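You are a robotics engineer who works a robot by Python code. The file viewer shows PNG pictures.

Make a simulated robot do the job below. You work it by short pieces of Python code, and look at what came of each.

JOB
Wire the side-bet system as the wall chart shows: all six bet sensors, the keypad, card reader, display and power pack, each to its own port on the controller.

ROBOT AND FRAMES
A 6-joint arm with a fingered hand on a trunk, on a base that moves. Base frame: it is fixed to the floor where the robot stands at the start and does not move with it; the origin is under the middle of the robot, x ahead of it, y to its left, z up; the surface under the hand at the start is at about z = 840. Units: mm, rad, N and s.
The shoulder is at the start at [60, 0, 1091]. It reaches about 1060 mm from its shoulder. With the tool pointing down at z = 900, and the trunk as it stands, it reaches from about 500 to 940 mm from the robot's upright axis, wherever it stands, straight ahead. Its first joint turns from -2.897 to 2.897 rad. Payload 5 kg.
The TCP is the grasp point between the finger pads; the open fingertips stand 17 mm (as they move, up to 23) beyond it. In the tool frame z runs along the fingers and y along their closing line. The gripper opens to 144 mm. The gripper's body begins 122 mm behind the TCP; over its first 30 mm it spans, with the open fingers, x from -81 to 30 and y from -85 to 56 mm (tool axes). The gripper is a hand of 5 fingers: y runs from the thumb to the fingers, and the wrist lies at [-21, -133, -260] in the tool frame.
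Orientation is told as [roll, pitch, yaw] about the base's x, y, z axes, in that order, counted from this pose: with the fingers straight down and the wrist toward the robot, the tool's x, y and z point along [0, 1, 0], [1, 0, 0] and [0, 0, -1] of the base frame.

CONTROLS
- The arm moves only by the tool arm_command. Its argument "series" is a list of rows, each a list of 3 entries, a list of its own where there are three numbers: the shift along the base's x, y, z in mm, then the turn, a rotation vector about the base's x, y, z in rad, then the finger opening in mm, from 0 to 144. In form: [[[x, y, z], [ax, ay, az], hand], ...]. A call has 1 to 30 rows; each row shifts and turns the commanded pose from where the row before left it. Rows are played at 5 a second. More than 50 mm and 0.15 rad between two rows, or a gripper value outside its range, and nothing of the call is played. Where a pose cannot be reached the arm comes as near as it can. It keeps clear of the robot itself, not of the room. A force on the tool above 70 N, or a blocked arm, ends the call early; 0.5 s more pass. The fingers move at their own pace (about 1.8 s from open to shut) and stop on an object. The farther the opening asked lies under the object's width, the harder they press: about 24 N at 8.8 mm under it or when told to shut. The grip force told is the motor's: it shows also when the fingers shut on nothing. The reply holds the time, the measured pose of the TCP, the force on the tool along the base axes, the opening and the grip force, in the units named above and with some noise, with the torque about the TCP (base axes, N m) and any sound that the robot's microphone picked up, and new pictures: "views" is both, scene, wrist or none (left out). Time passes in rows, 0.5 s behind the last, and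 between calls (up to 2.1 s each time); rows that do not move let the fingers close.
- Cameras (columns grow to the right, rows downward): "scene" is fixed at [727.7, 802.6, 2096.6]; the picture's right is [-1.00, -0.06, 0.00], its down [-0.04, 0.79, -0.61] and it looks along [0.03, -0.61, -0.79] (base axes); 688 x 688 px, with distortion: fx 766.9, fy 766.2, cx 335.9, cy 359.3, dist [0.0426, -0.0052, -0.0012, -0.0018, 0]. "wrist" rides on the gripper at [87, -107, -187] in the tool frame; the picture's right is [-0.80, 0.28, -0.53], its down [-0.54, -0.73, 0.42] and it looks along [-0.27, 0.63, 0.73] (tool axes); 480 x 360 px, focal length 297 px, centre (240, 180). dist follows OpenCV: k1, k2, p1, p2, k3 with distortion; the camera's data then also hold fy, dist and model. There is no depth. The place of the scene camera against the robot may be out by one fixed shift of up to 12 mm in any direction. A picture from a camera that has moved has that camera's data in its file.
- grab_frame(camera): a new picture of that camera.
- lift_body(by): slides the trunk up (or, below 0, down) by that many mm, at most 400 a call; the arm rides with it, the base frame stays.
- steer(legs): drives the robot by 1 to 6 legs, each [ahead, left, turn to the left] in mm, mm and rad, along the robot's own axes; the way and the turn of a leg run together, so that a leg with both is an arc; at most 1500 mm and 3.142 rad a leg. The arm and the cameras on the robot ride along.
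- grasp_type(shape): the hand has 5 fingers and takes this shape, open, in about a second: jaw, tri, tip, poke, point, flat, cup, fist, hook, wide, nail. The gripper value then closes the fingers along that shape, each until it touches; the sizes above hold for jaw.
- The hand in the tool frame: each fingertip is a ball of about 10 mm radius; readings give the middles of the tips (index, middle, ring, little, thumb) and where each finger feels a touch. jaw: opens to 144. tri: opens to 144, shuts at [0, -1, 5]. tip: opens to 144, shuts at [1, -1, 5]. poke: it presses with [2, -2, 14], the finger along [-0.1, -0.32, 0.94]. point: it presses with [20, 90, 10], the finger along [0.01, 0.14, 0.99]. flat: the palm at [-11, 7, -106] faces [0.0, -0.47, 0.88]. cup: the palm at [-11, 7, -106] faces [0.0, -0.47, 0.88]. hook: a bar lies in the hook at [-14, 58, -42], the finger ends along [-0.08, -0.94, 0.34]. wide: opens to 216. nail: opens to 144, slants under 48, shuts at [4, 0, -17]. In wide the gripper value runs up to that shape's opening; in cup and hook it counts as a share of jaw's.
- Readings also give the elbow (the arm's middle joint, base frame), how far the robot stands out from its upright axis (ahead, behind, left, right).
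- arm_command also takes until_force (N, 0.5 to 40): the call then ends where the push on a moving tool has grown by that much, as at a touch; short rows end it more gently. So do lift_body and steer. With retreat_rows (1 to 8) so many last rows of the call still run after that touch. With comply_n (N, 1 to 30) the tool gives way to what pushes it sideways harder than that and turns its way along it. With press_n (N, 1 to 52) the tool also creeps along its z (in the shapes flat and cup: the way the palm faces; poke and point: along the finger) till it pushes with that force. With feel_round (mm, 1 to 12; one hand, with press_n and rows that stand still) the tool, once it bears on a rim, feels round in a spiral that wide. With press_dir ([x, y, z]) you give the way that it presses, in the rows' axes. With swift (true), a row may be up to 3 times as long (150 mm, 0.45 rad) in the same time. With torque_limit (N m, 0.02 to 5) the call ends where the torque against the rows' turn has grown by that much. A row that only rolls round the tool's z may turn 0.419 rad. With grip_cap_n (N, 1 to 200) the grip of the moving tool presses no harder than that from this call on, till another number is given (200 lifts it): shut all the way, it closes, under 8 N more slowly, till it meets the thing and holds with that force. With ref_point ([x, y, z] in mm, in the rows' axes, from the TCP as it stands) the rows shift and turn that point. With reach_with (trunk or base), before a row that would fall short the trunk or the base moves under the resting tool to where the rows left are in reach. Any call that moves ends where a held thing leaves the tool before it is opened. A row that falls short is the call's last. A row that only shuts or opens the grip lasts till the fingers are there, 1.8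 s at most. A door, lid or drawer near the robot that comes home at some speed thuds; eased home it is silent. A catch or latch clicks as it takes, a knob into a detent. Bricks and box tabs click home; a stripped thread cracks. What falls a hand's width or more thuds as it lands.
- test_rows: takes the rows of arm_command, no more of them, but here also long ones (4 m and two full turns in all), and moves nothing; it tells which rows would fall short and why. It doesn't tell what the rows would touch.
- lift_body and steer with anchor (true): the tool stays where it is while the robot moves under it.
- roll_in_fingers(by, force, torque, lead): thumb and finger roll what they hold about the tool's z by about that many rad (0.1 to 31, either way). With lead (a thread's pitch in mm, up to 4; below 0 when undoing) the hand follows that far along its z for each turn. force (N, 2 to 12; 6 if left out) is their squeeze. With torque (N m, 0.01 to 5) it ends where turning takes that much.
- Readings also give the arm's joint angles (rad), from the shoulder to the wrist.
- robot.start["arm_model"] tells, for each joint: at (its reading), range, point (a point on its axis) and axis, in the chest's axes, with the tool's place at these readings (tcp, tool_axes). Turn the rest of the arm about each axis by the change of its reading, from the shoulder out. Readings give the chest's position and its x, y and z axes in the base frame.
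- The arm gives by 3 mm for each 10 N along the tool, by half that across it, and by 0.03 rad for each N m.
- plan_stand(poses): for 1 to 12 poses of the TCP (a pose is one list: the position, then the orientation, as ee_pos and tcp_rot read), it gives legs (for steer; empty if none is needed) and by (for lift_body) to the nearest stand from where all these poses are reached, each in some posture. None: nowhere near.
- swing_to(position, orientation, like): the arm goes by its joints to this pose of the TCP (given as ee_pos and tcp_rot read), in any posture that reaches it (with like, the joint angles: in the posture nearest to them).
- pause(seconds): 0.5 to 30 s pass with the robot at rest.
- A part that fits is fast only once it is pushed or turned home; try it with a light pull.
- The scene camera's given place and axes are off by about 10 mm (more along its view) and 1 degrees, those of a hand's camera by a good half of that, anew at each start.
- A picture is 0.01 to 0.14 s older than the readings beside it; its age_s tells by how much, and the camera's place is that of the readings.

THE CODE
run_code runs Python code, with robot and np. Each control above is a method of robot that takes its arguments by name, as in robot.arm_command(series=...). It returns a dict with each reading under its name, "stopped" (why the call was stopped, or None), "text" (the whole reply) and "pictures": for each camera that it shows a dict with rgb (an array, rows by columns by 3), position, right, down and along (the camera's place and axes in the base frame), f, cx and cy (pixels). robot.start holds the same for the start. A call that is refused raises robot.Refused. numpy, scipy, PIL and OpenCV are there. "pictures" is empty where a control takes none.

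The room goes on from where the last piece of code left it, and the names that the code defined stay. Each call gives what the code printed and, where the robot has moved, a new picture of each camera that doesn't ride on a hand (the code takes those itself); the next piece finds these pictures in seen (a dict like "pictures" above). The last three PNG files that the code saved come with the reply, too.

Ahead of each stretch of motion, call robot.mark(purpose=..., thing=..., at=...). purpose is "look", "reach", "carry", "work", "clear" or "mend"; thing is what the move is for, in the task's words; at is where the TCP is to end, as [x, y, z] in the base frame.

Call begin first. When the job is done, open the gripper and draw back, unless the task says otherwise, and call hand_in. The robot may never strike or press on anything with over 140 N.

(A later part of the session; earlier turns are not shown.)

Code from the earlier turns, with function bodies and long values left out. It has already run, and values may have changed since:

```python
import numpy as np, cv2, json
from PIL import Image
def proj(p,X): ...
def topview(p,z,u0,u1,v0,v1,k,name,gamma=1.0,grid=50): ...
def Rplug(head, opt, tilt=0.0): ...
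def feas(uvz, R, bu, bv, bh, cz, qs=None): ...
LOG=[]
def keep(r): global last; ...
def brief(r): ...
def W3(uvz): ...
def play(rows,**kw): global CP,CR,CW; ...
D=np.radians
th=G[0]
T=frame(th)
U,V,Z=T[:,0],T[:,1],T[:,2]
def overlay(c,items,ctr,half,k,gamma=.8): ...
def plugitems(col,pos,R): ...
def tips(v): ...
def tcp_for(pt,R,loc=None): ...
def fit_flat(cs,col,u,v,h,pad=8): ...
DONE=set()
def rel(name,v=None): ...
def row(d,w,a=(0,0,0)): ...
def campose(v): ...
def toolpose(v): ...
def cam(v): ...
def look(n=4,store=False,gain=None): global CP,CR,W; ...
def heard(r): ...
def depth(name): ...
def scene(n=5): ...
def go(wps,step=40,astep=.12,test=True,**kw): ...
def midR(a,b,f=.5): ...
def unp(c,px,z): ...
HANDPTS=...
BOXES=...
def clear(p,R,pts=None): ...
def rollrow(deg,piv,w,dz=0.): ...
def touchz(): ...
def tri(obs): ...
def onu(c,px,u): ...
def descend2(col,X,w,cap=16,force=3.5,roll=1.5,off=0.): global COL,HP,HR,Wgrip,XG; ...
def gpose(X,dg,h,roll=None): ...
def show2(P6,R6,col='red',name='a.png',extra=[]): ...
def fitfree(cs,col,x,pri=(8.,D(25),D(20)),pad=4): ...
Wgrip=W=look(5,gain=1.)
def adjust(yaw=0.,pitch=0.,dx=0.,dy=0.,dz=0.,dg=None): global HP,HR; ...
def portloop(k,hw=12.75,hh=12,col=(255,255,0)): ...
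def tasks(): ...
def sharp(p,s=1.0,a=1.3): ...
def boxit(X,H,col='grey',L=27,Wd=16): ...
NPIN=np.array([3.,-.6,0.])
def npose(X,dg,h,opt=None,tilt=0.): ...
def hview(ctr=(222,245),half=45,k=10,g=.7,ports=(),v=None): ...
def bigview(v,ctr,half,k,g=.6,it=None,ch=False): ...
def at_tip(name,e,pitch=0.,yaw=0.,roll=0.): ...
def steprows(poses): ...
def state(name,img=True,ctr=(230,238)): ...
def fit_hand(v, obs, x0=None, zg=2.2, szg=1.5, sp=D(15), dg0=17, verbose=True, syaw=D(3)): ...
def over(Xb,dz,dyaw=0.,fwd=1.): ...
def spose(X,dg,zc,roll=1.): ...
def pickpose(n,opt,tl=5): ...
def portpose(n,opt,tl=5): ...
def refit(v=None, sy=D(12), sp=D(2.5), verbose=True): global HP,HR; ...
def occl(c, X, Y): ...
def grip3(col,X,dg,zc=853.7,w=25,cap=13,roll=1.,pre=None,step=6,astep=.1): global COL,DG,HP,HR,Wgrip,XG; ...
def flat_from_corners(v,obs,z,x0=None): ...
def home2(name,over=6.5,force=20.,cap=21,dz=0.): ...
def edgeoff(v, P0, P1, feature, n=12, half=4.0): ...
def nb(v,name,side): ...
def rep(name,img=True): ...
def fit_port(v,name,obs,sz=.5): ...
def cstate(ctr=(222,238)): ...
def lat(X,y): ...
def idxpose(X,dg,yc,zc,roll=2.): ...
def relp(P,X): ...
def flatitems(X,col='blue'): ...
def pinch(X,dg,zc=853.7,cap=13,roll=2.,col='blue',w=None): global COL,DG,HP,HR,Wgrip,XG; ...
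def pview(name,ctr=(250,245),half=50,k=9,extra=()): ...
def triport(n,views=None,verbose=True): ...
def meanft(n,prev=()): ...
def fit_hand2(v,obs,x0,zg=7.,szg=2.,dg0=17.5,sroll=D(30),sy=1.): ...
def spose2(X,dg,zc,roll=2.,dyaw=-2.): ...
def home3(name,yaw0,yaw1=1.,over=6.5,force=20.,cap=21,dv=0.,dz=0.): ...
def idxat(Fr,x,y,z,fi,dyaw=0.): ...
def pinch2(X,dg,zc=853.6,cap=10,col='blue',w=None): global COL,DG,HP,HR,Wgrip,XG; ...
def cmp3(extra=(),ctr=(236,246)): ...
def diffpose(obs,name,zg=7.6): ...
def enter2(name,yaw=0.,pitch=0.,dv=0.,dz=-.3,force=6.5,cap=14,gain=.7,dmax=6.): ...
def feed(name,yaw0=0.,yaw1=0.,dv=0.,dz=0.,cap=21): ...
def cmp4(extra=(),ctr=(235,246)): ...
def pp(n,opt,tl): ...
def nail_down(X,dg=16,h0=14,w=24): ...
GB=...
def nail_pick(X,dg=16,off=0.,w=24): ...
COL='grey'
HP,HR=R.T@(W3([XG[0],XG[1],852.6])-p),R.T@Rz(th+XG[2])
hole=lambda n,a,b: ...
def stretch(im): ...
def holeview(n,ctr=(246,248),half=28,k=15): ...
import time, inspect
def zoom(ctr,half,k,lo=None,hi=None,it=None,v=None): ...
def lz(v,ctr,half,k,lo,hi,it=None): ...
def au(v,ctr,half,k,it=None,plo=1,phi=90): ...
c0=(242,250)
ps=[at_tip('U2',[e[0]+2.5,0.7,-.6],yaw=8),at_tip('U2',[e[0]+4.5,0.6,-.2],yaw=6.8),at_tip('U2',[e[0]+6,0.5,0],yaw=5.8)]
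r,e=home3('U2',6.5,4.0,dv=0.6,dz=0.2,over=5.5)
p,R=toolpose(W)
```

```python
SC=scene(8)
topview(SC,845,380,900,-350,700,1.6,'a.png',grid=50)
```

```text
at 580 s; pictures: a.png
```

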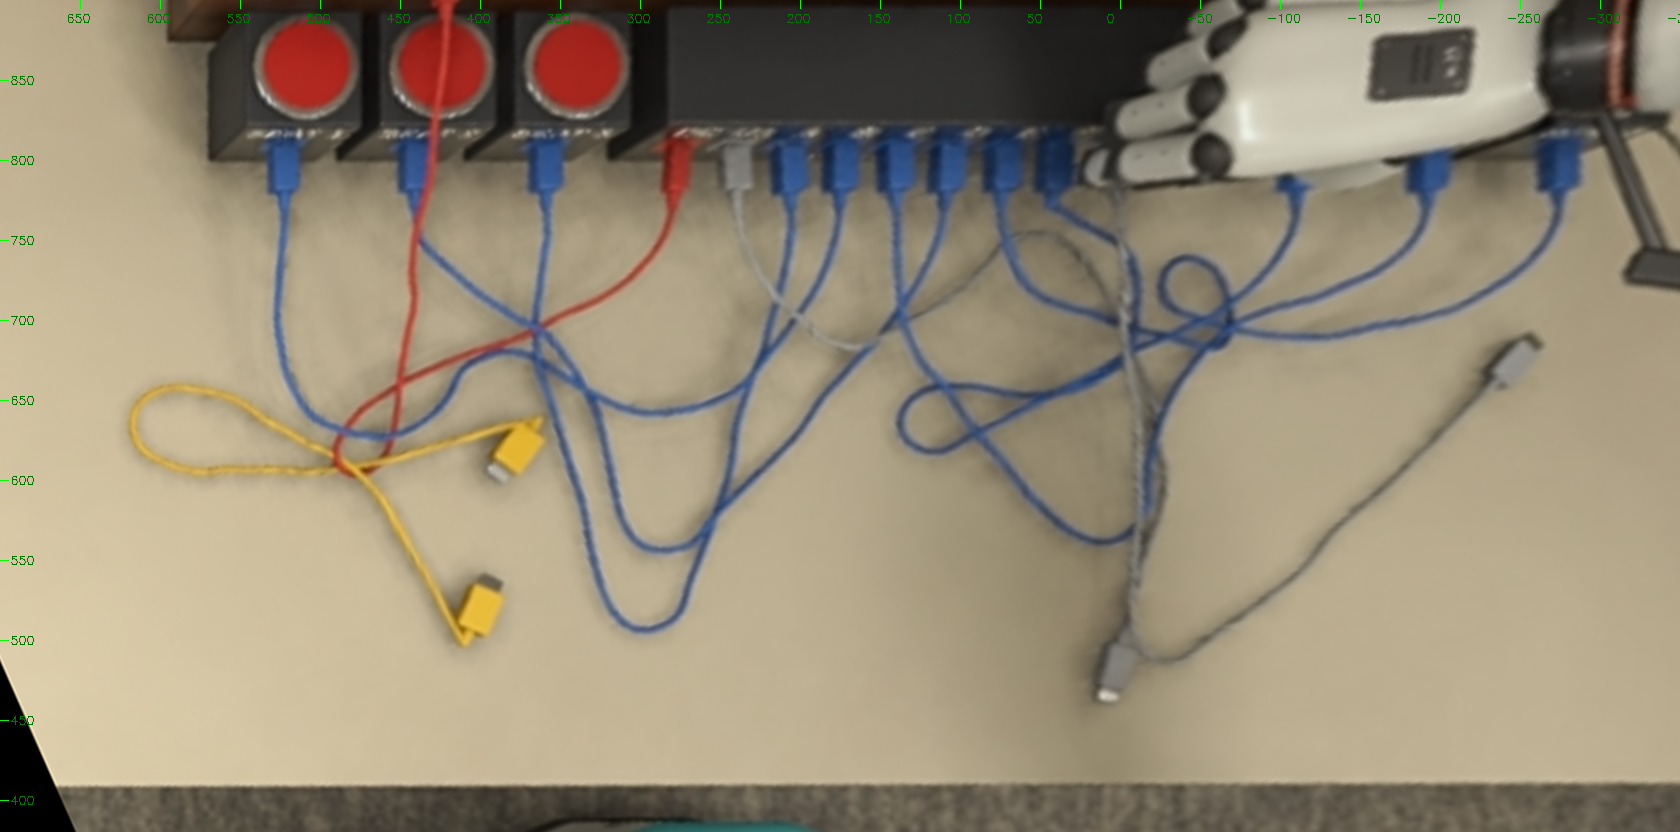

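```python
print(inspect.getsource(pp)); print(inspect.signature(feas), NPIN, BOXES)
print(len(LOG))
for l in LOG:
    f=l.get('fingertips')
    if f and l['time']>380 and f[0][2]<-3 and l.get('grip_force',0)>2:
        print(l['time'],(np.array(l['ee_pos'])@T).round(1),l['tcp_rot'],(np.array(l['wrist_force'])@T).round(1),f[0],f[4],(l.get('touch') or [0]*5)[0::4],l['gripper_width'],l['grip_force'])
print(last['joint angles'],last['chest position'],last['robot x, y, heading'])
print([ (j['range']) for j in robot.start['arm_model']['joints']] if 'joints' in robot.start['arm_model'] else robot.start['arm_model'])
```

```text
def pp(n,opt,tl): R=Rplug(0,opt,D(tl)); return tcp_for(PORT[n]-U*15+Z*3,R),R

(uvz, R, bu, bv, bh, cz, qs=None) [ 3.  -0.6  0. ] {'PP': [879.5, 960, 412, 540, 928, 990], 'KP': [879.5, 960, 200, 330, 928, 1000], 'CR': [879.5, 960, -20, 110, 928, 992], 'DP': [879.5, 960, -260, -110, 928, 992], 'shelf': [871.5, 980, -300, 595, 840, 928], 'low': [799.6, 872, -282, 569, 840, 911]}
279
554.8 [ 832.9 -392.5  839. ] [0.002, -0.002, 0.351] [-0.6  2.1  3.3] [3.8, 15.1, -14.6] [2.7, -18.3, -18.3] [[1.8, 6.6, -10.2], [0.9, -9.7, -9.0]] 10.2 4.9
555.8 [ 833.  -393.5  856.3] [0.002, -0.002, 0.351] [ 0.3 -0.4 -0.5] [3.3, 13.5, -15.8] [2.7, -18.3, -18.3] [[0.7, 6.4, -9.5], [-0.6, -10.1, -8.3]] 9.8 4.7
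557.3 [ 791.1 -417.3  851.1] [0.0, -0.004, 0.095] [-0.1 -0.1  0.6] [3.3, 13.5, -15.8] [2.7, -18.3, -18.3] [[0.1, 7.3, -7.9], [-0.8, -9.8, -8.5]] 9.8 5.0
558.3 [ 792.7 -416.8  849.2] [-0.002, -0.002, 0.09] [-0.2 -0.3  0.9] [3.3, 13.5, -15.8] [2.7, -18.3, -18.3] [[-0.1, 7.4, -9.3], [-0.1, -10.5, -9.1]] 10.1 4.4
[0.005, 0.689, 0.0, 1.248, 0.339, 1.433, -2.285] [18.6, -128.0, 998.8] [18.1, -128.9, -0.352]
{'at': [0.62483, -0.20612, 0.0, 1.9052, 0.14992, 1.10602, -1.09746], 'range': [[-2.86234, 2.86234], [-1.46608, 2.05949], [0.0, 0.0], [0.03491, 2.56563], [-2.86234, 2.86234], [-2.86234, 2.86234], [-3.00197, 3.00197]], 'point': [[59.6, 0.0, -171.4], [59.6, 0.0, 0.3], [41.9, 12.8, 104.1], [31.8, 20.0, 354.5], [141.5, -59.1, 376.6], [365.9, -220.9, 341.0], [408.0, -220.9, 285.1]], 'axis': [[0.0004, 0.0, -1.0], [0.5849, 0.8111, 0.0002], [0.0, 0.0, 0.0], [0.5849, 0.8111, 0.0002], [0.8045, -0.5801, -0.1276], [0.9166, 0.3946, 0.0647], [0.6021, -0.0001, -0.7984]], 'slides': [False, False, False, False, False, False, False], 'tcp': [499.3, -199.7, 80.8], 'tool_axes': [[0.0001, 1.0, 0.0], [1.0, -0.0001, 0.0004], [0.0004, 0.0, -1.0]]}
at 580 s; pictures: none, as the robot has not moved
```

```python
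t0=time.time()
for n in ['KP','CR']:
  for opt in 'AB':
    for tl in (0,8):
        p_,R_=pp(n,opt,tl)
        out=[]
        for cz in (999,1080,1160):
            s=''
            for bv in (-120,0,120,240):
                f=feas(p_@T,R_,65.7,bv,th,cz)
                s+=' %s'%('%.2f'%f[1] if f else ' -- ')
            out.append(s)
        print(n,opt,tl,'|'.join(out),clear(p_,R_))
print(time.time()-t0)
```

```text
KP A 0   --   --   --   -- |  --   --   --  0.13|  --   --   --  0.17 (np.float64(1.0), 'KP', 6)
KP A 8   --   --  0.01 0.17|  --   --  0.13 0.22|  --   --  0.17 0.24 (np.float64(6.8), 'KP', 6)
KP B 0   --   --   --   -- |  --   --   --   -- |  --   --  0.07  --  (np.float64(-5.7), 'KP', 0)
KP B 8   --   --  0.11 0.05|  --  0.15 0.18 0.16|  --  0.18 0.21 0.19 (np.float64(-2.3), 'KP', 0)
CR A 0   --   --  0.11 0.11|  --  0.11 0.17 0.18|  --  0.15 0.20 0.20 (np.float64(3.3), 'CR', 14)
CR A 8   --  0.16 0.21 0.21| 0.10 0.21 0.24 0.25| 0.15 0.23 0.26 0.26 (np.float64(7.4), 'CR', 14)
CR B 0   --   --   --   -- |  --   --   --   -- | 0.07 0.00  --   --  (np.float64(2.3), 'CR', 0)
CR B 8  0.10 0.07  --   -- | 0.18 0.17 0.03  -- | 0.21 0.20 0.12  --  (np.float64(4.9), 'CR', 0)
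8.011861085891724
at 580 s; pictures: none, as the robot has not moved
```

```python
cS=SC
Xg2=fit_flat([cS],'grey',682,-255,D(-45)); Xg1=fit_flat([cS],'grey',472,5,D(165))
Xya=fit_flat([cS],'yellow',608,385,D(145)); Xyb=fit_flat([cS],'yellow',535,395,D(-20))
for X in (Xg2,Xg1,Xya,Xyb): print(X[:2].round(1),np.degrees(X[2]).round(1))
def tab(name,p_,R_,czs=(999,1080),bvs=(-120,-40,40,120,200)):
    out=[]
    for cz in czs:
        s=''
        for bv in bvs:
            f=feas(p_@T,R_,65.7,bv,th,cz); s+=' %s'%('%.2f'%f[1] if f else ' -- ')
        out.append(s)
    print('%-14s'%name,'|'.join(out))
def gp(X,opt,tl,dg=17.5,z=855.6):
    R_=Rplug(X[2],opt,D(tl)); return tcp_for(W3([X[0]-dg*np.cos(X[2]),X[1]-dg*np.sin(X[2]),z]),R_),R_
anti=lambda X,L=27:np.array([X[0]-L*np.cos(X[2]),X[1]-L*np.sin(X[2]),(X[2]+2*np.pi)%(2*np.pi)-np.pi])
for opt in 'AB':
    tab('g2 nail '+opt,*npose(Xg2,16,0,opt))
    tab('on g1 nail '+opt,*npose(anti(Xg1),16,10,opt))
    tab('on g1 tip18 '+opt,*gp(anti(Xg1),opt,18))
    tab('g1 nail '+opt,*npose(Xg1,16,0,opt))
    tab('on yb nail '+opt,*npose(Xyb,16,10,opt))
    tab('on yb tip18 '+opt,*gp(Xyb,opt,18))
    for tl in (12,18): tab('KP %d '%tl+opt,*pp('KP',opt,tl))
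    tab('ya 6 '+opt,*gp(Xya,opt,6)); tab('yb 6 '+opt,*gp(Xyb,opt,6))
    tab('TV '+opt,*pp('TV',opt,6)); tab('DP 12 '+opt,*pp('DP',opt,12)); tab('CR 12 '+opt,*pp('CR',opt,12))
```

```text
[ 681.9 -252.7] -39.4
[470.9   7.8] 157.6
[608.8 386.1] 145.7
[530.2 396.6] -26.8
g2 nail A       0.31 0.31 0.30 0.28 0.24| 0.33 0.32 0.31 0.29 0.25
on g1 nail A    0.42 0.44 0.45 0.45 0.44| 0.42 0.44 0.44 0.43 0.41
on g1 tip18 A   0.44 0.46 0.46 0.43 0.38| 0.44 0.44 0.42 0.37 0.32
g1 nail A       0.33 0.39 0.44 0.45 0.44| 0.28 0.34 0.40 0.44 0.43
on yb nail A     --  0.13 0.24 0.31 0.36|  --  0.18 0.27 0.33 0.37
on yb tip18 A    --  0.16 0.27 0.34 0.38|  --  0.20 0.29 0.35 0.39
KP 12 A          --   --   --  0.13 0.19|  --   --  0.05 0.18 0.23
KP 18 A          --   --  0.09 0.19 0.24|  --   --  0.16 0.23 0.29
ya 6 A          0.23 0.23 0.25 0.28 0.32| 0.17 0.18 0.20 0.23 0.27
yb 6 A           --  0.14 0.25 0.32 0.37|  --  0.18 0.28 0.34 0.38
TV A            0.27 0.30 0.31 0.32 0.32| 0.28 0.32 0.34 0.34 0.33
DP 12 A         0.24 0.24 0.24 0.21 0.16| 0.27 0.27 0.27 0.25 0.21
CR 12 A         0.09 0.18 0.22 0.24 0.24| 0.16 0.22 0.25 0.27 0.27
g2 nail B       0.38 0.37 0.34 0.28 0.17| 0.35 0.36 0.34 0.29 0.18
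on g1 nail B    0.34 0.39 0.43 0.45 0.44| 0.28 0.35 0.41 0.44 0.43
on g1 tip18 B    --   --  0.36 0.42 0.44|  --   --   --  0.36 0.40
g1 nail B       0.42 0.44 0.45 0.45 0.44| 0.42 0.43 0.44 0.42 0.40
on yb nail B    0.17 0.16 0.18 0.22 0.27| 0.10 0.10 0.13 0.17 0.21
on yb tip18 B   0.15 0.10 0.07 0.07 0.11| 0.09 0.05 0.03  --  0.09
KP 12 B          --  0.10 0.16 0.18 0.17| 0.08 0.18 0.21 0.22 0.22
KP 18 B         0.12 0.19 0.22 0.24 0.23| 0.19 0.23 0.26 0.27 0.26
ya 6 B           --   --  0.09 0.19 0.25|  --   --  0.15 0.23 0.28
yb 6 B          0.16 0.13 0.14 0.17 0.22| 0.08 0.06 0.08 0.12 0.17
TV B            0.30 0.29 0.27 0.23 0.15| 0.31 0.30 0.29 0.25 0.18
DP 12 B         0.05  --   --   --   -- | 0.16  --   --   --   -- 
CR 12 B         0.17 0.17 0.14  --   -- | 0.22 0.22 0.20 0.15  --
at 580 s; pictures: none, as the robot has not moved
```

```python
print(HANDPTS.round(0).tolist())
for tl in (12,18,22,26):
    p_,R_=pp('KP','B',tl); p_=p_-U*2.5
    P_=(HANDPTS[:,:3]@R_.T+p_)@T
    b=BOXES['KP']; lo=np.array(b[0::2]); hi=np.array(b[1::2]); d=np.linalg.norm(np.maximum(np.maximum(lo-P_,P_-hi),0),axis=1)-HANDPTS[:,3]
    o=np.argsort(d)[:4]; print(tl,[(int(i),round(d[i],1),P_[i].round(0).tolist()) for i in o])
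    tab('KP B %d'%tl,p_,R_,(999,1050),(40,120,160)); tab('g1 B %d'%tl,*gp(anti(Xg1),'B',tl),(999,1050),(40,120,160))
b=BOXES['KP']; bx=np.array([W3([u,v,z]) for u in b[0:2] for v in b[2:4] for z in (928,990)])
it=[('loop',np.array([W3([879.5,200,z]),W3([879.5,330,z]),W3([960,330,z]),W3([960,200,z])]),c) for z,c in((990,(0,255,0)),(1000,(255,0,255)))]+[hole('KP',12.75,12)]
Image.fromarray(overlay(SC,it,proj(SC,W3([900,265,975])),55,9,.8)).save('a.png')
```

```text
[[-16.0, 53.0, -39.0, 11.0], [-39.0, 50.0, -48.0, 11.0], [-60.0, 42.0, -65.0, 10.0], [-14.0, 25.0, -42.0, 10.0], [-38.0, 22.0, -50.0, 10.0], [-56.0, 18.0, -65.0, 10.0], [5.0, 45.0, -40.0, 11.0], [9.0, 50.0, -100.0, 14.0], [-16.0, 50.0, -100.0, 14.0], [-40.0, 48.0, -105.0, 14.0], [-64.0, 42.0, -112.0, 14.0], [-68.0, 0.0, -130.0, 14.0], [-68.0, -40.0, -160.0, 14.0], [10.0, -55.0, -70.0, 22.0], [0.0, -35.0, -25.0, 12.0], [87.0, -107.0, -187.0, 22.0]]
12 [(0, np.float64(2.1), [869.0, 318.0, 1008.0]), (3, np.float64(6.7), [866.0, 290.0, 1010.0]), (1, np.float64(10.3), [890.0, 315.0, 1021.0]), (14, np.float64(11.4), [856.0, 230.0, 991.0])]
KP B 12         0.17 0.18 0.18| 0.20 0.21 0.21
g1 B 12         0.39 0.44 0.45| 0.36 0.41 0.44
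18 [(0, np.float64(6.5), [864.0, 318.0, 1008.0]), (3, np.float64(11.1), [861.0, 290.0, 1010.0]), (1, np.float64(12.9), [883.0, 315.0, 1024.0]), (14, np.float64(14.4), [853.0, 230.0, 990.0])]
KP B 18         0.23 0.24 0.24| 0.25 0.26 0.26
g1 B 18         0.36 0.42 0.44|  --  0.39 0.41
22 [(0, np.float64(9.5), [861.0, 318.0, 1008.0]), (3, np.float64(14.0), [858.0, 290.0, 1010.0]), (1, np.float64(14.2), [879.0, 315.0, 1025.0]), (14, np.float64(16.3), [851.0, 230.0, 989.0])]
KP B 22         0.26 0.27 0.27| 0.27 0.28 0.28
g1 B 22          --  0.40 0.43|  --  0.37 0.39
26 [(0, np.float64(12.4), [857.0, 318.0, 1008.0]), (1, np.float64(15.7), [874.0, 315.0, 1026.0]), (3, np.float64(17.0), [854.0, 290.0, 1010.0]), (14, np.float64(18.2), [849.0, 230.0, 988.0])]
KP B 26         0.28 0.29 0.29| 0.28 0.29 0.30
g1 B 26          --  0.38 0.41|  --   --   --
at 580 s; pictures: a.png
```

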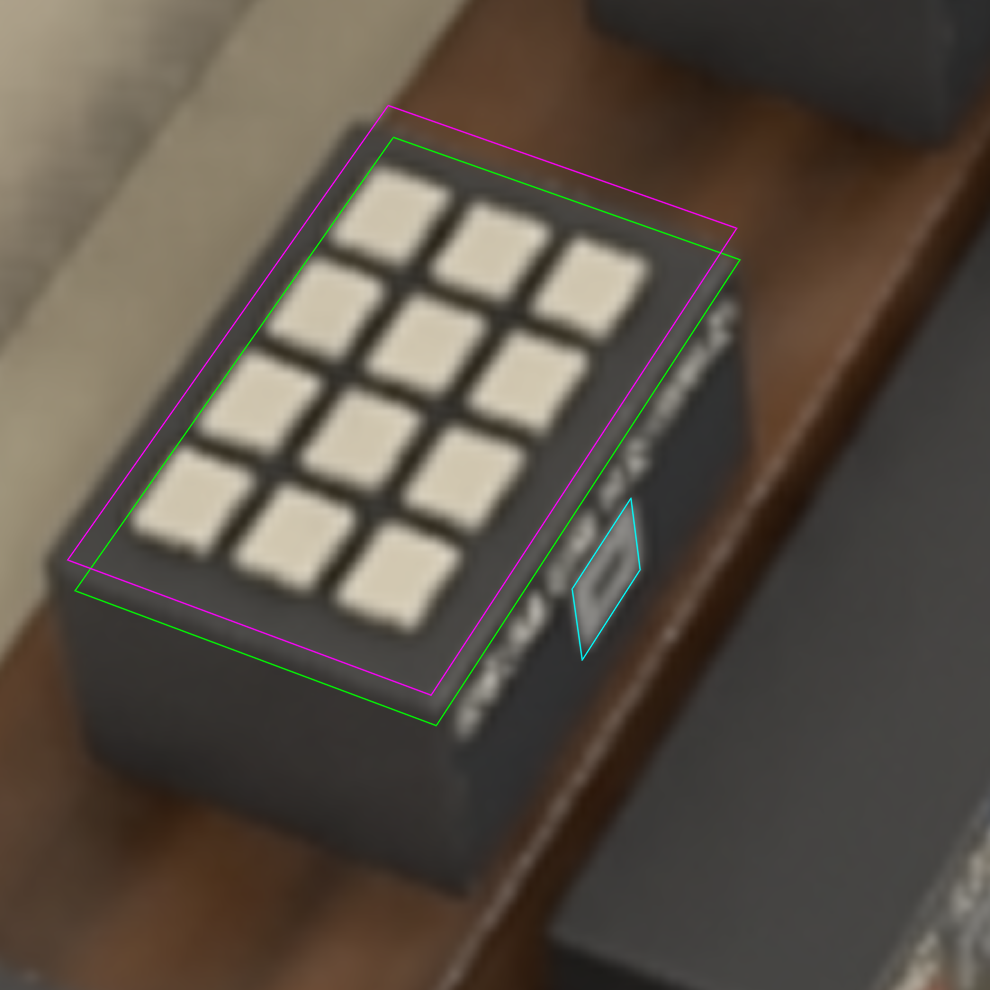

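```python
robot.mark(purpose='clear',thing='keypad lead plug in port U2',at=W3([770,26,900]).tolist())
r=play([row([-4,-.5,-1],0),row([0,-1.5,0],17),row([-1,-.5,6],17),row([-4,-1,12],19)],grip_cap_n=15); brief(r); print(r.get('touch'))
OPT='B'
ph,Rh=npose(Xg2,16,62); print((ph@T).round(1),clear(ph,Rh),clear(*npose(Xg2,16,0)))
robot.mark(purpose='reach',thing='keypad lead, free plug',at=npose(Xg2,16,0)[0].tolist())
r=go([(W3([750,5,922]),CR,30),(W3([700,-120,925]),midR(CR,Rh,.55),70),(ph,Rh,110)],40)
keep(robot.grasp_type(shape='nail')); CW=144.
look(1,gain=1.); Wh=look(6,store=True)
Xw=fit_flat([cam(W)],'grey',*Xg2); print(Xw[:2].round(1),np.degrees(Xw[2]).round(1))
c_=proj(cam(W),W3([Xw[0]-8,Xw[1]+8,844]))
Image.fromarray(W['rgb'].astype(np.uint8)).resize((960,720),Image.LANCZOS).save('b.png')
Image.fromarray(np.hstack([bigview(W,c_,32,13,g=.7),bigview(W,c_,32,13,g=.7,it=flatitems(Xw,'grey'))])).save('a.png')
```

```text
t 582.1 uvz [777.7  23.8 899.3] rot [-0.112, -0.042, 1.203] F(uvz) [ 0.6 -0.5 -0.3] w 21.0 g 0.0 stop None
None
[ 672.2 -244.   902. ] (np.float64(65.2), 'low', 1) (np.float64(44.3), 'low', 2)
t 584.4 uvz [ 678.  -244.8  902.1] rot [-0.003, -0.003, 0.519] F(uvz) [-0.4  0.5 -0.4] w 104.9 g 0.1 stop None
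[ 680.8 -255.3] -43.7
at 586 s; pictures: scene, b.png, a.png
```

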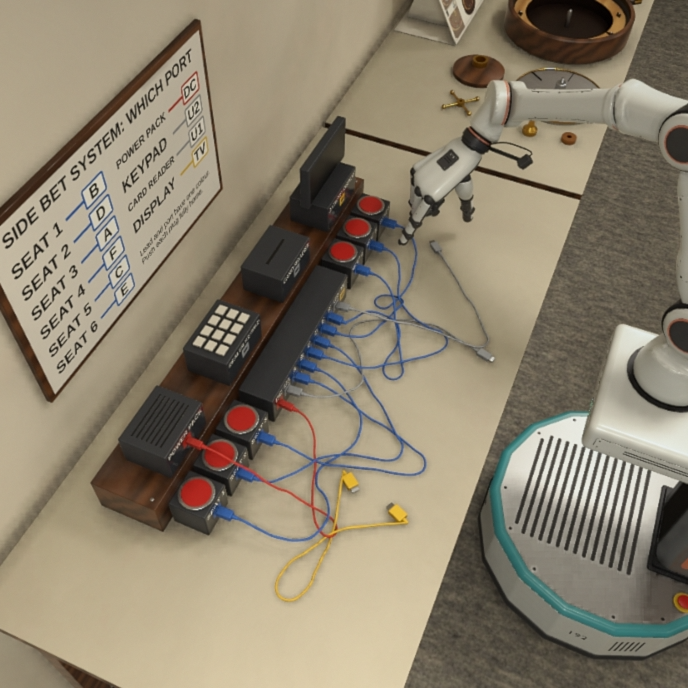

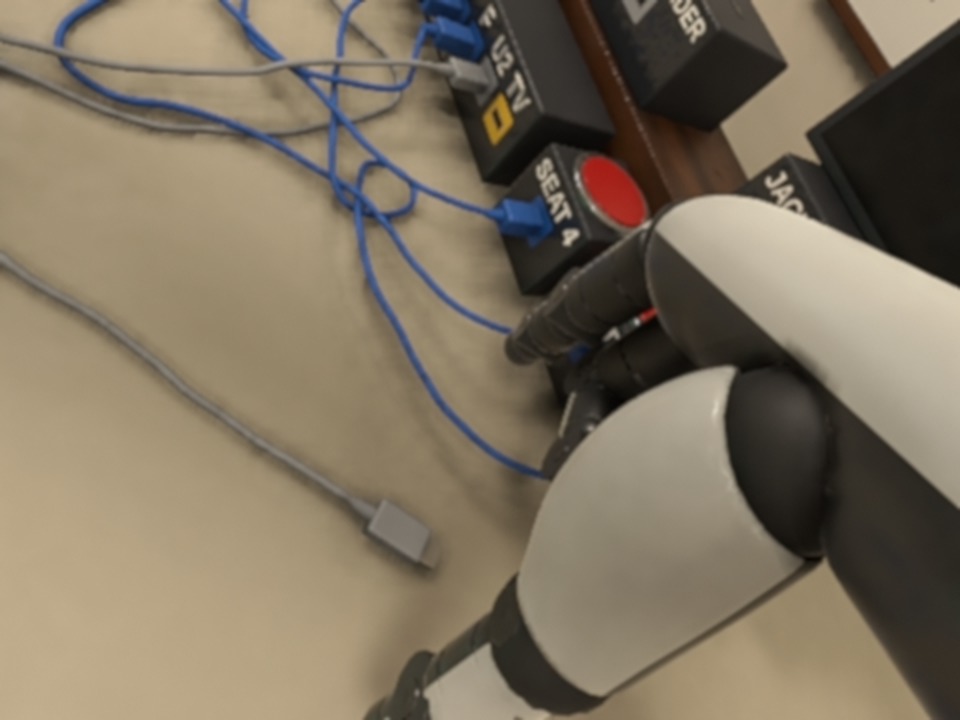

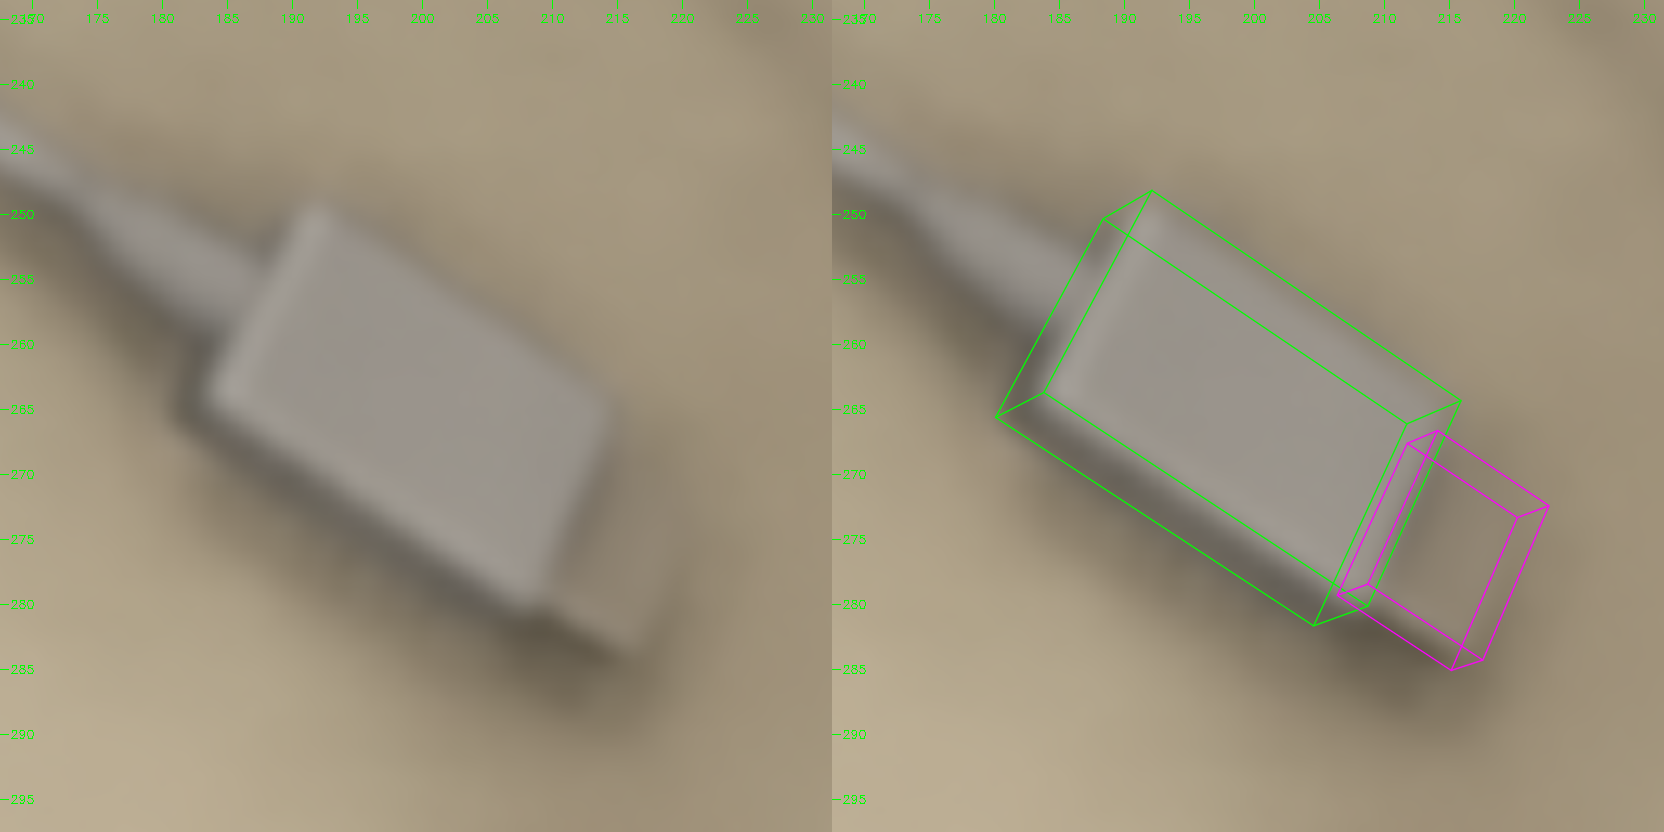

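```python
obs=[(GB['LR'],(191.8,248.7)),(GB['RR'],(183.1,264)),(GB['LF'],(215.3,264.7)),(GB['RF'],(208.3,280.5))]
Xn,f_=flat_from_corners(W,obs,844,Xw); print(Xn[:2].round(1),np.degrees(Xn[2]).round(1),f_.round(1))
COL='grey'
r=nail_down(Xn); look(1,gain=1.); Wn=look(6,store=True)
print(relp(tips(W),Xn).tolist(),last['fingertips'][0::4],last['touch'])
c_=proj(cam(W),W3([Xn[0]-6,Xn[1]+6,844]))
Image.fromarray(np.hstack([bigview(W,c_,32,13,g=.6),bigview(W,c_,32,13,g=.6,it=flatitems(Xn,'grey'))])).save('a.png')
```

```text
[ 680.3 -255.5] -43.7 [-0.4  0.1  0.3 -0.2 -0.   0.3  0.  -0.2]
t 590.1 uvz [ 672.6 -246.7  853. ] rot [-0.002, 0.004, 0.456] F(uvz) [ 1.6 -0.3  0. ] w 31.6 g 0.1 stop None
Traceback (most recent call last):
  File "code343", line 5, in <module>
    print(relp(tips(W),Xn).tolist(),last['fingertips'][0::4],last['touch'])
                                                             ~~~~^^^^^^^^^
KeyError: 'touch'
at 590 s; pictures: scene
```

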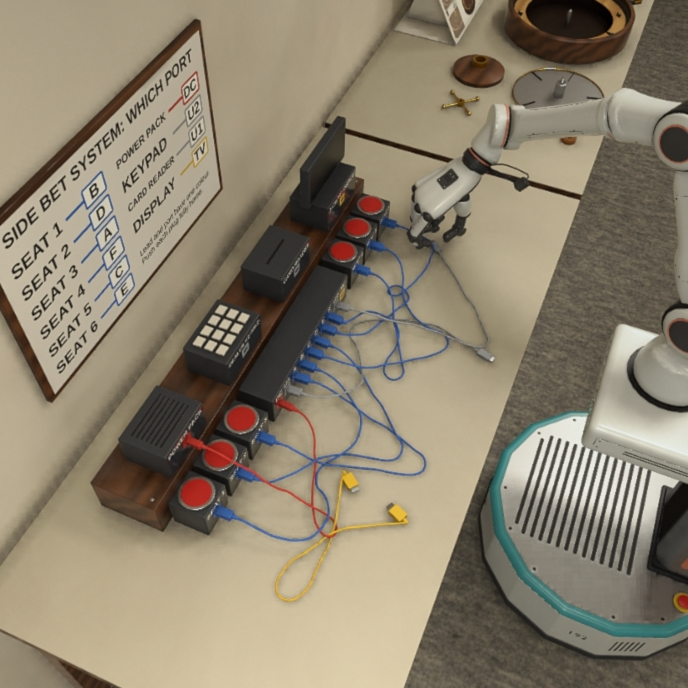

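```python
print(relp(tips(W),Xn).tolist(),last['fingertips'],last.get('touch'))
SC=scene(6)
c_=proj(cam(W),W3([Xn[0]-6,Xn[1]+6,844]))
Image.fromarray(W['rgb'].astype(np.uint8)).resize((960,720),Image.LANCZOS).save('b.png')
Image.fromarray(np.hstack([bigview(W,c_,48,9,g=.6),bigview(W,c_,48,9,g=.6,it=flatitems(Xn,'grey'))])).save('a.png')
Image.fromarray(overlay(SC,[],(415,265),60,8,.8)).save('c.png')
```

```text
[[-14.8, 25.3, 869.1], [-14.4, -25.2, 871.0]] [[3.0, 24.5, -15.4], [-12.1, -5.3, -66.6], [-35.1, -10.5, -77.9], [-50.7, -12.1, -88.9], [2.8, -26.0, -17.0]] None
at 590 s; pictures: b.png, a.png, c.png
```

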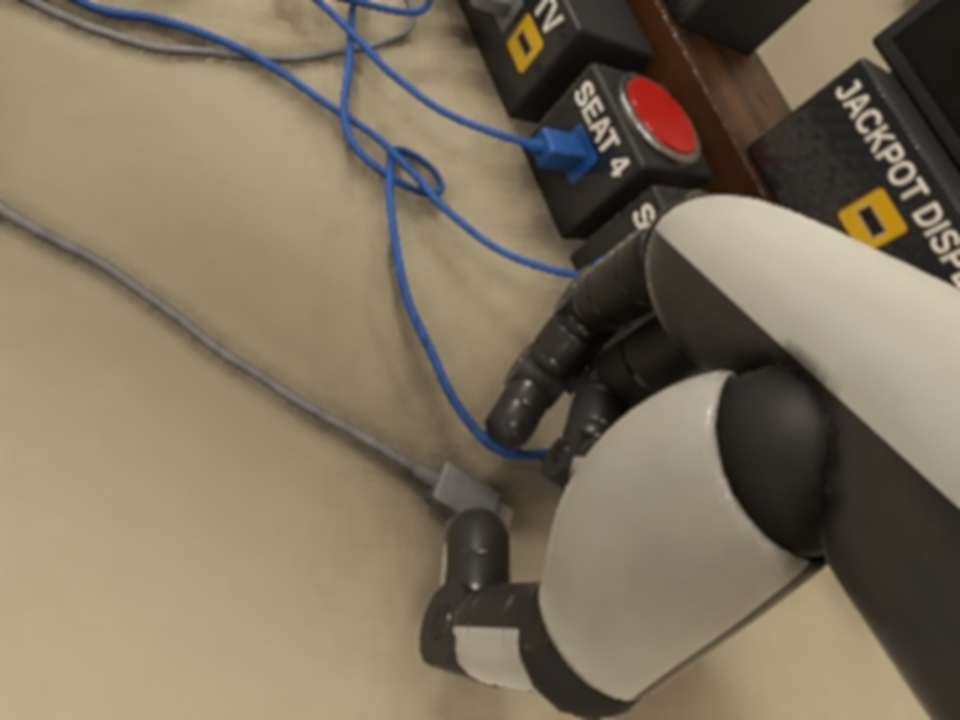

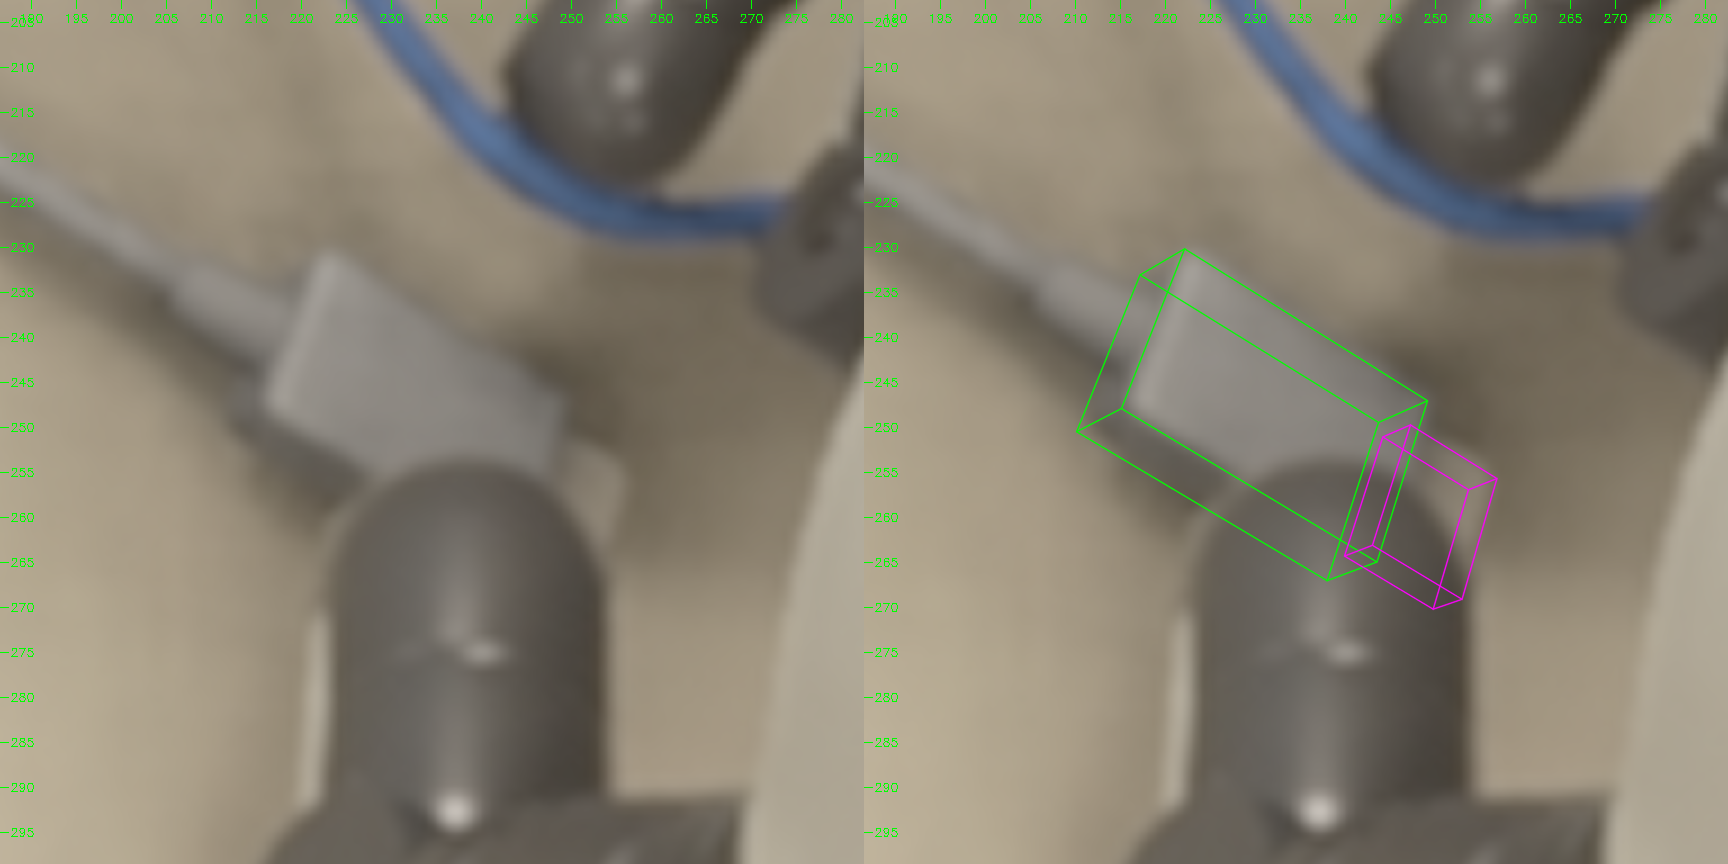

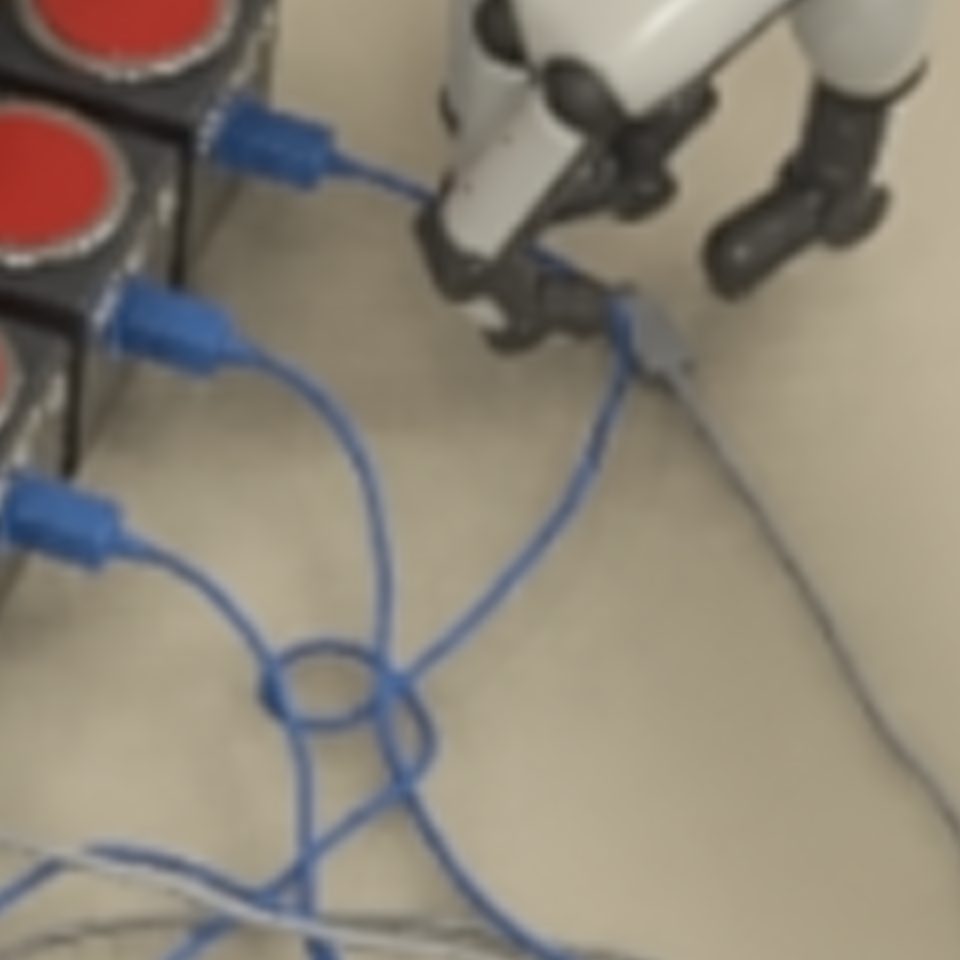

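```python
robot.mark(purpose='mend',thing='seat 6 lead caught on a nail',at=(CP+Z*32).tolist())
r=play([row([1,1,10],40),row([1,1,10],56),row([1,1,8],72),row([0,0,4],84)]); brief(r)
look(1,gain=1.); look(4); print(relp(tips(W),Xn).tolist(),last['fingertips'][0::4],last.get('touch'))
SC=scene(6)
Image.fromarray(W['rgb'].astype(np.uint8)).resize((960,720),Image.LANCZOS).save('b.png')
Image.fromarray(overlay(SC,[],(415,265),60,8,.8)).save('c.png')
```

```text
t 591.5 uvz [ 674.8 -242.6  886.1] rot [-0.004, 0.006, 0.456] F(uvz) [-0.2 -0.4  0.1] w 65.6 g 0.0 stop None
[[-13.0, 54.6, 880.5], [-12.3, -43.3, 884.2]] [[0.2, 49.8, 5.1], [-0.2, -48.2, 2.0]] None
at 592 s; pictures: scene, b.png, c.png
```

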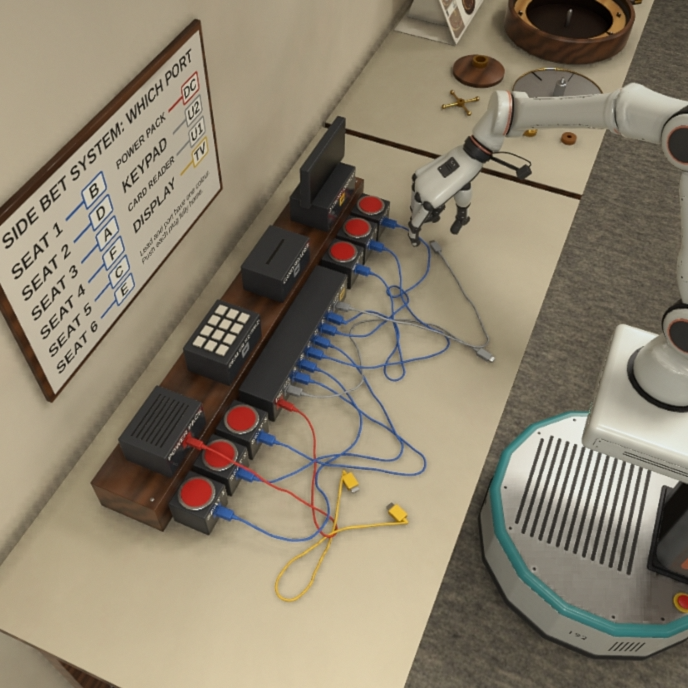

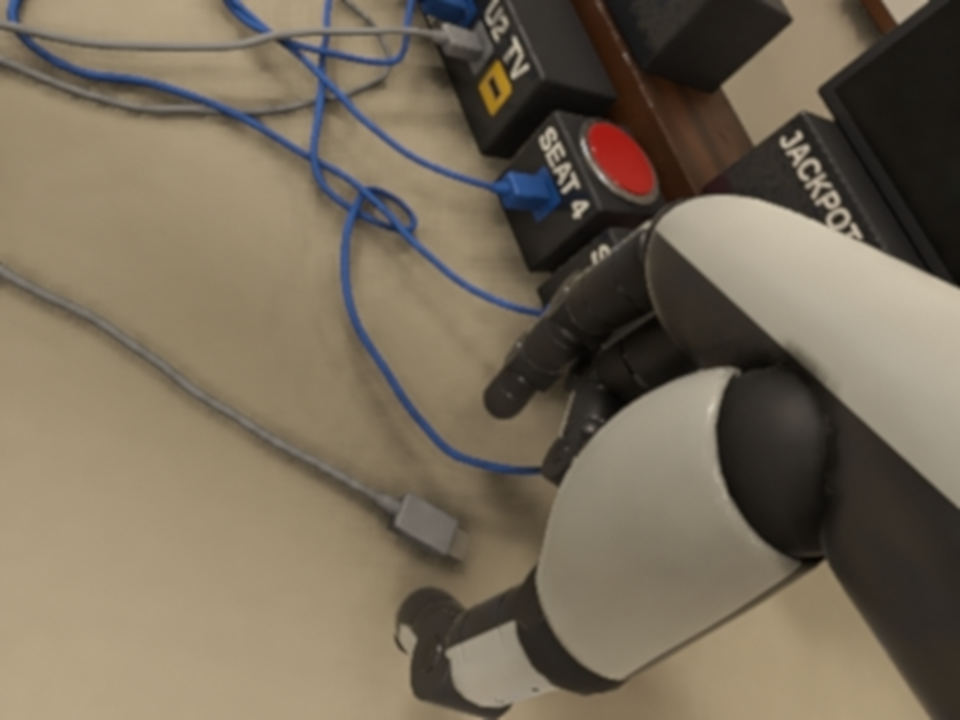

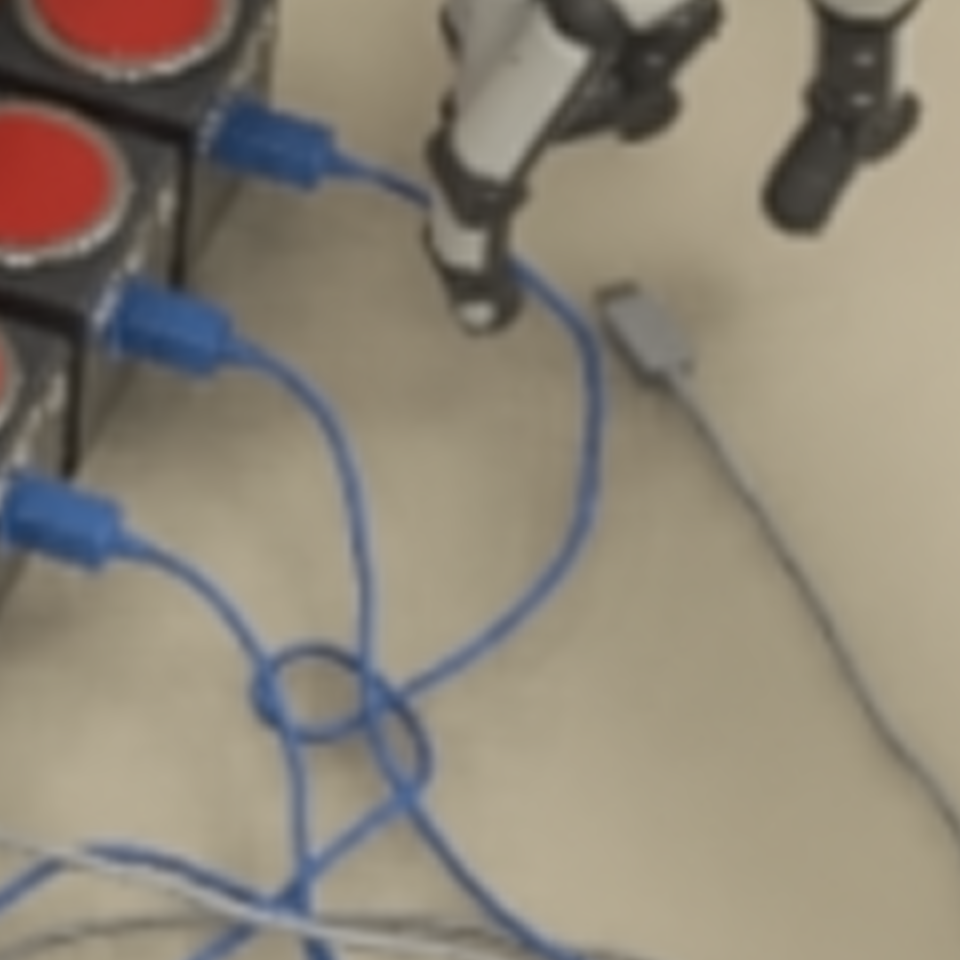

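```python
from scipy.interpolate import splprep,splev
sc_pts=np.array([(430,200),(515,267),(560,302),(588,345),(596,400),(587,505),(560,565),(500,635)])/8+np.array([355,205])-.5
tck,_=splprep(sc_pts.T,s=0); cur=np.array(splev(np.linspace(0,1,400),tck)).T
c=cam(W)
for q in [(370,350),(400,395),(430,432),(455,455),(480,464),(510,470),(538,471)]:
    q=np.array(q)/2-.25; best=None
    for z in np.arange(838,885,.5):
        X=unp(c,q,z); d=np.linalg.norm(cur-proj(SC,X),axis=1).min()
        if best is None or d<best[0]: best=(d,X)
    print(q,round(best[0],2),(best[1]@T).round(1),relp(best[1][None],Xn).tolist())
```

```text
[184.75 174.75] 55.25 [671.   57.5 884.5] [[-223.1, 219.8, 884.5]]
[199.75 197.25] 50.51 [684.   41.1 884.5] [[-202.3, 216.9, 884.5]]
[214.75 215.75] 48.15 [697.   28.2 884.5] [[-184.0, 216.6, 884.5]]
[227.25 227.25] 48.11 [707.9  20.6 884.5] [[-170.8, 218.6, 884.5]]
[239.75 231.75] 50.71 [719.4  18.4 884.5] [[-161.0, 225.0, 884.5]]
[254.75 234.75] 55.26 [733.9  17.9 884.5] [[-150.2, 234.6, 884.5]]
[268.75 235.25] 60.85 [748.5  19.3 884.5] [[-140.6, 245.8, 884.5]]
at 592 s; pictures: none, as the robot has not moved
```

```python
c=cam(W); print(proj(c,W3([Xn[0],Xn[1],844])),c['position'],(unp(c,proj(c,W3([Xn[0],Xn[1],844])),844)@T))
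```

```text
[222.806 269.89 ] [ 414.323 -428.428 1073.909] [726.691  -2.975 844.   ]
at 592 s; pictures: none, as the robot has not moved
```

```python
for q in [(370,350),(400,395),(430,432),(455,455),(480,464),(510,470),(538,471)]:
    q=np.array(q)/2-.25; best=None
    for z in np.arange(838,885,.5):
        X=W3(unp(c,q,z)); d=np.linalg.norm(cur-proj(SC,X),axis=1).min()
        if best is None or d<best[0]: best=(d,X)
    print(q,round(best[0],2),(best[1]@T).round(1),relp(best[1][None],Xn).tolist())
print(relp(W3(unp(SC,(355+650/8-.5,205+340/8-.5),848))[None],Xn))
```

```text
[184.75 174.75] 0.04 [ 664.4 -168.7  858.5] [[-71.5, 51.8, 858.5]]
[199.75 197.25] 0.05 [ 670.9 -191.8  860. ] [[-50.8, 39.6, 860.0]]
[214.75 215.75] 0.05 [ 678.6 -210.9  861.5] [[-32.0, 31.1, 861.5]]
[227.25 227.25] 0.08 [ 686.7 -223.3  862. ] [[-17.6, 27.7, 862.0]]
[239.75 231.75] 0.1 [ 696.8 -230.1  863.5] [[-5.6, 29.8, 863.5]]
[254.75 234.75] 0.07 [ 710.9 -236.4  864.5] [[8.9, 35.0, 864.5]]
[268.75 235.25] 0.08 [ 725.7 -240.6  865.5] [[22.5, 42.2, 865.5]]
[[-16.2   3.6 848. ]]
at 592 s; pictures: none, as the robot has not moved
```

```python
robot.mark(purpose='reach',thing='keypad lead, free plug',at=npose(Xn,16,0)[0].tolist())
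p1,R1=npose(lat(Xn,-1.5),16,54); p2,R2=npose(lat(Xn,-1.5),16,14)
rows=steprows([(p1,R1),(p1,R1),(p1,R1),(p1,R1),(p1-Z*5,R1),(p1-Z*14,R1),(p1-Z*26,R1),(p1-Z*35,R1),(p2,R2)])
for rw,w in zip(rows,[60,40,24,24,24,24,24,24,24]): rw[2]=float(w)
r=play(rows); brief(r); look(1,gain=1.); Wn=look(6,store=True)
print(relp(tips(W),Xn).tolist(),last['fingertips'][0::4],last.get('touch'))
c_=proj(cam(W),W3([Xn[0]-6,Xn[1]+6,844]))
Image.fromarray(np.hstack([bigview(W,c_,48,9,g=.6),bigview(W,c_,48,9,g=.6,it=flatitems(Xn,'grey'))])).save('a.png')
```

```text
t 595.7 uvz [ 670.9 -247.7  853.8] rot [-0.001, -0.004, 0.449] F(uvz) [ 0.5  0.2 -0.4] w 24.5 g 0.0 stop None
[[-16.1, 21.1, 869.8], [-14.8, -25.3, 872.7]] [[4.2, 22.4, -15.6], [2.8, -24.0, -18.6]] None
at 596 s; pictures: scene, a.png
```

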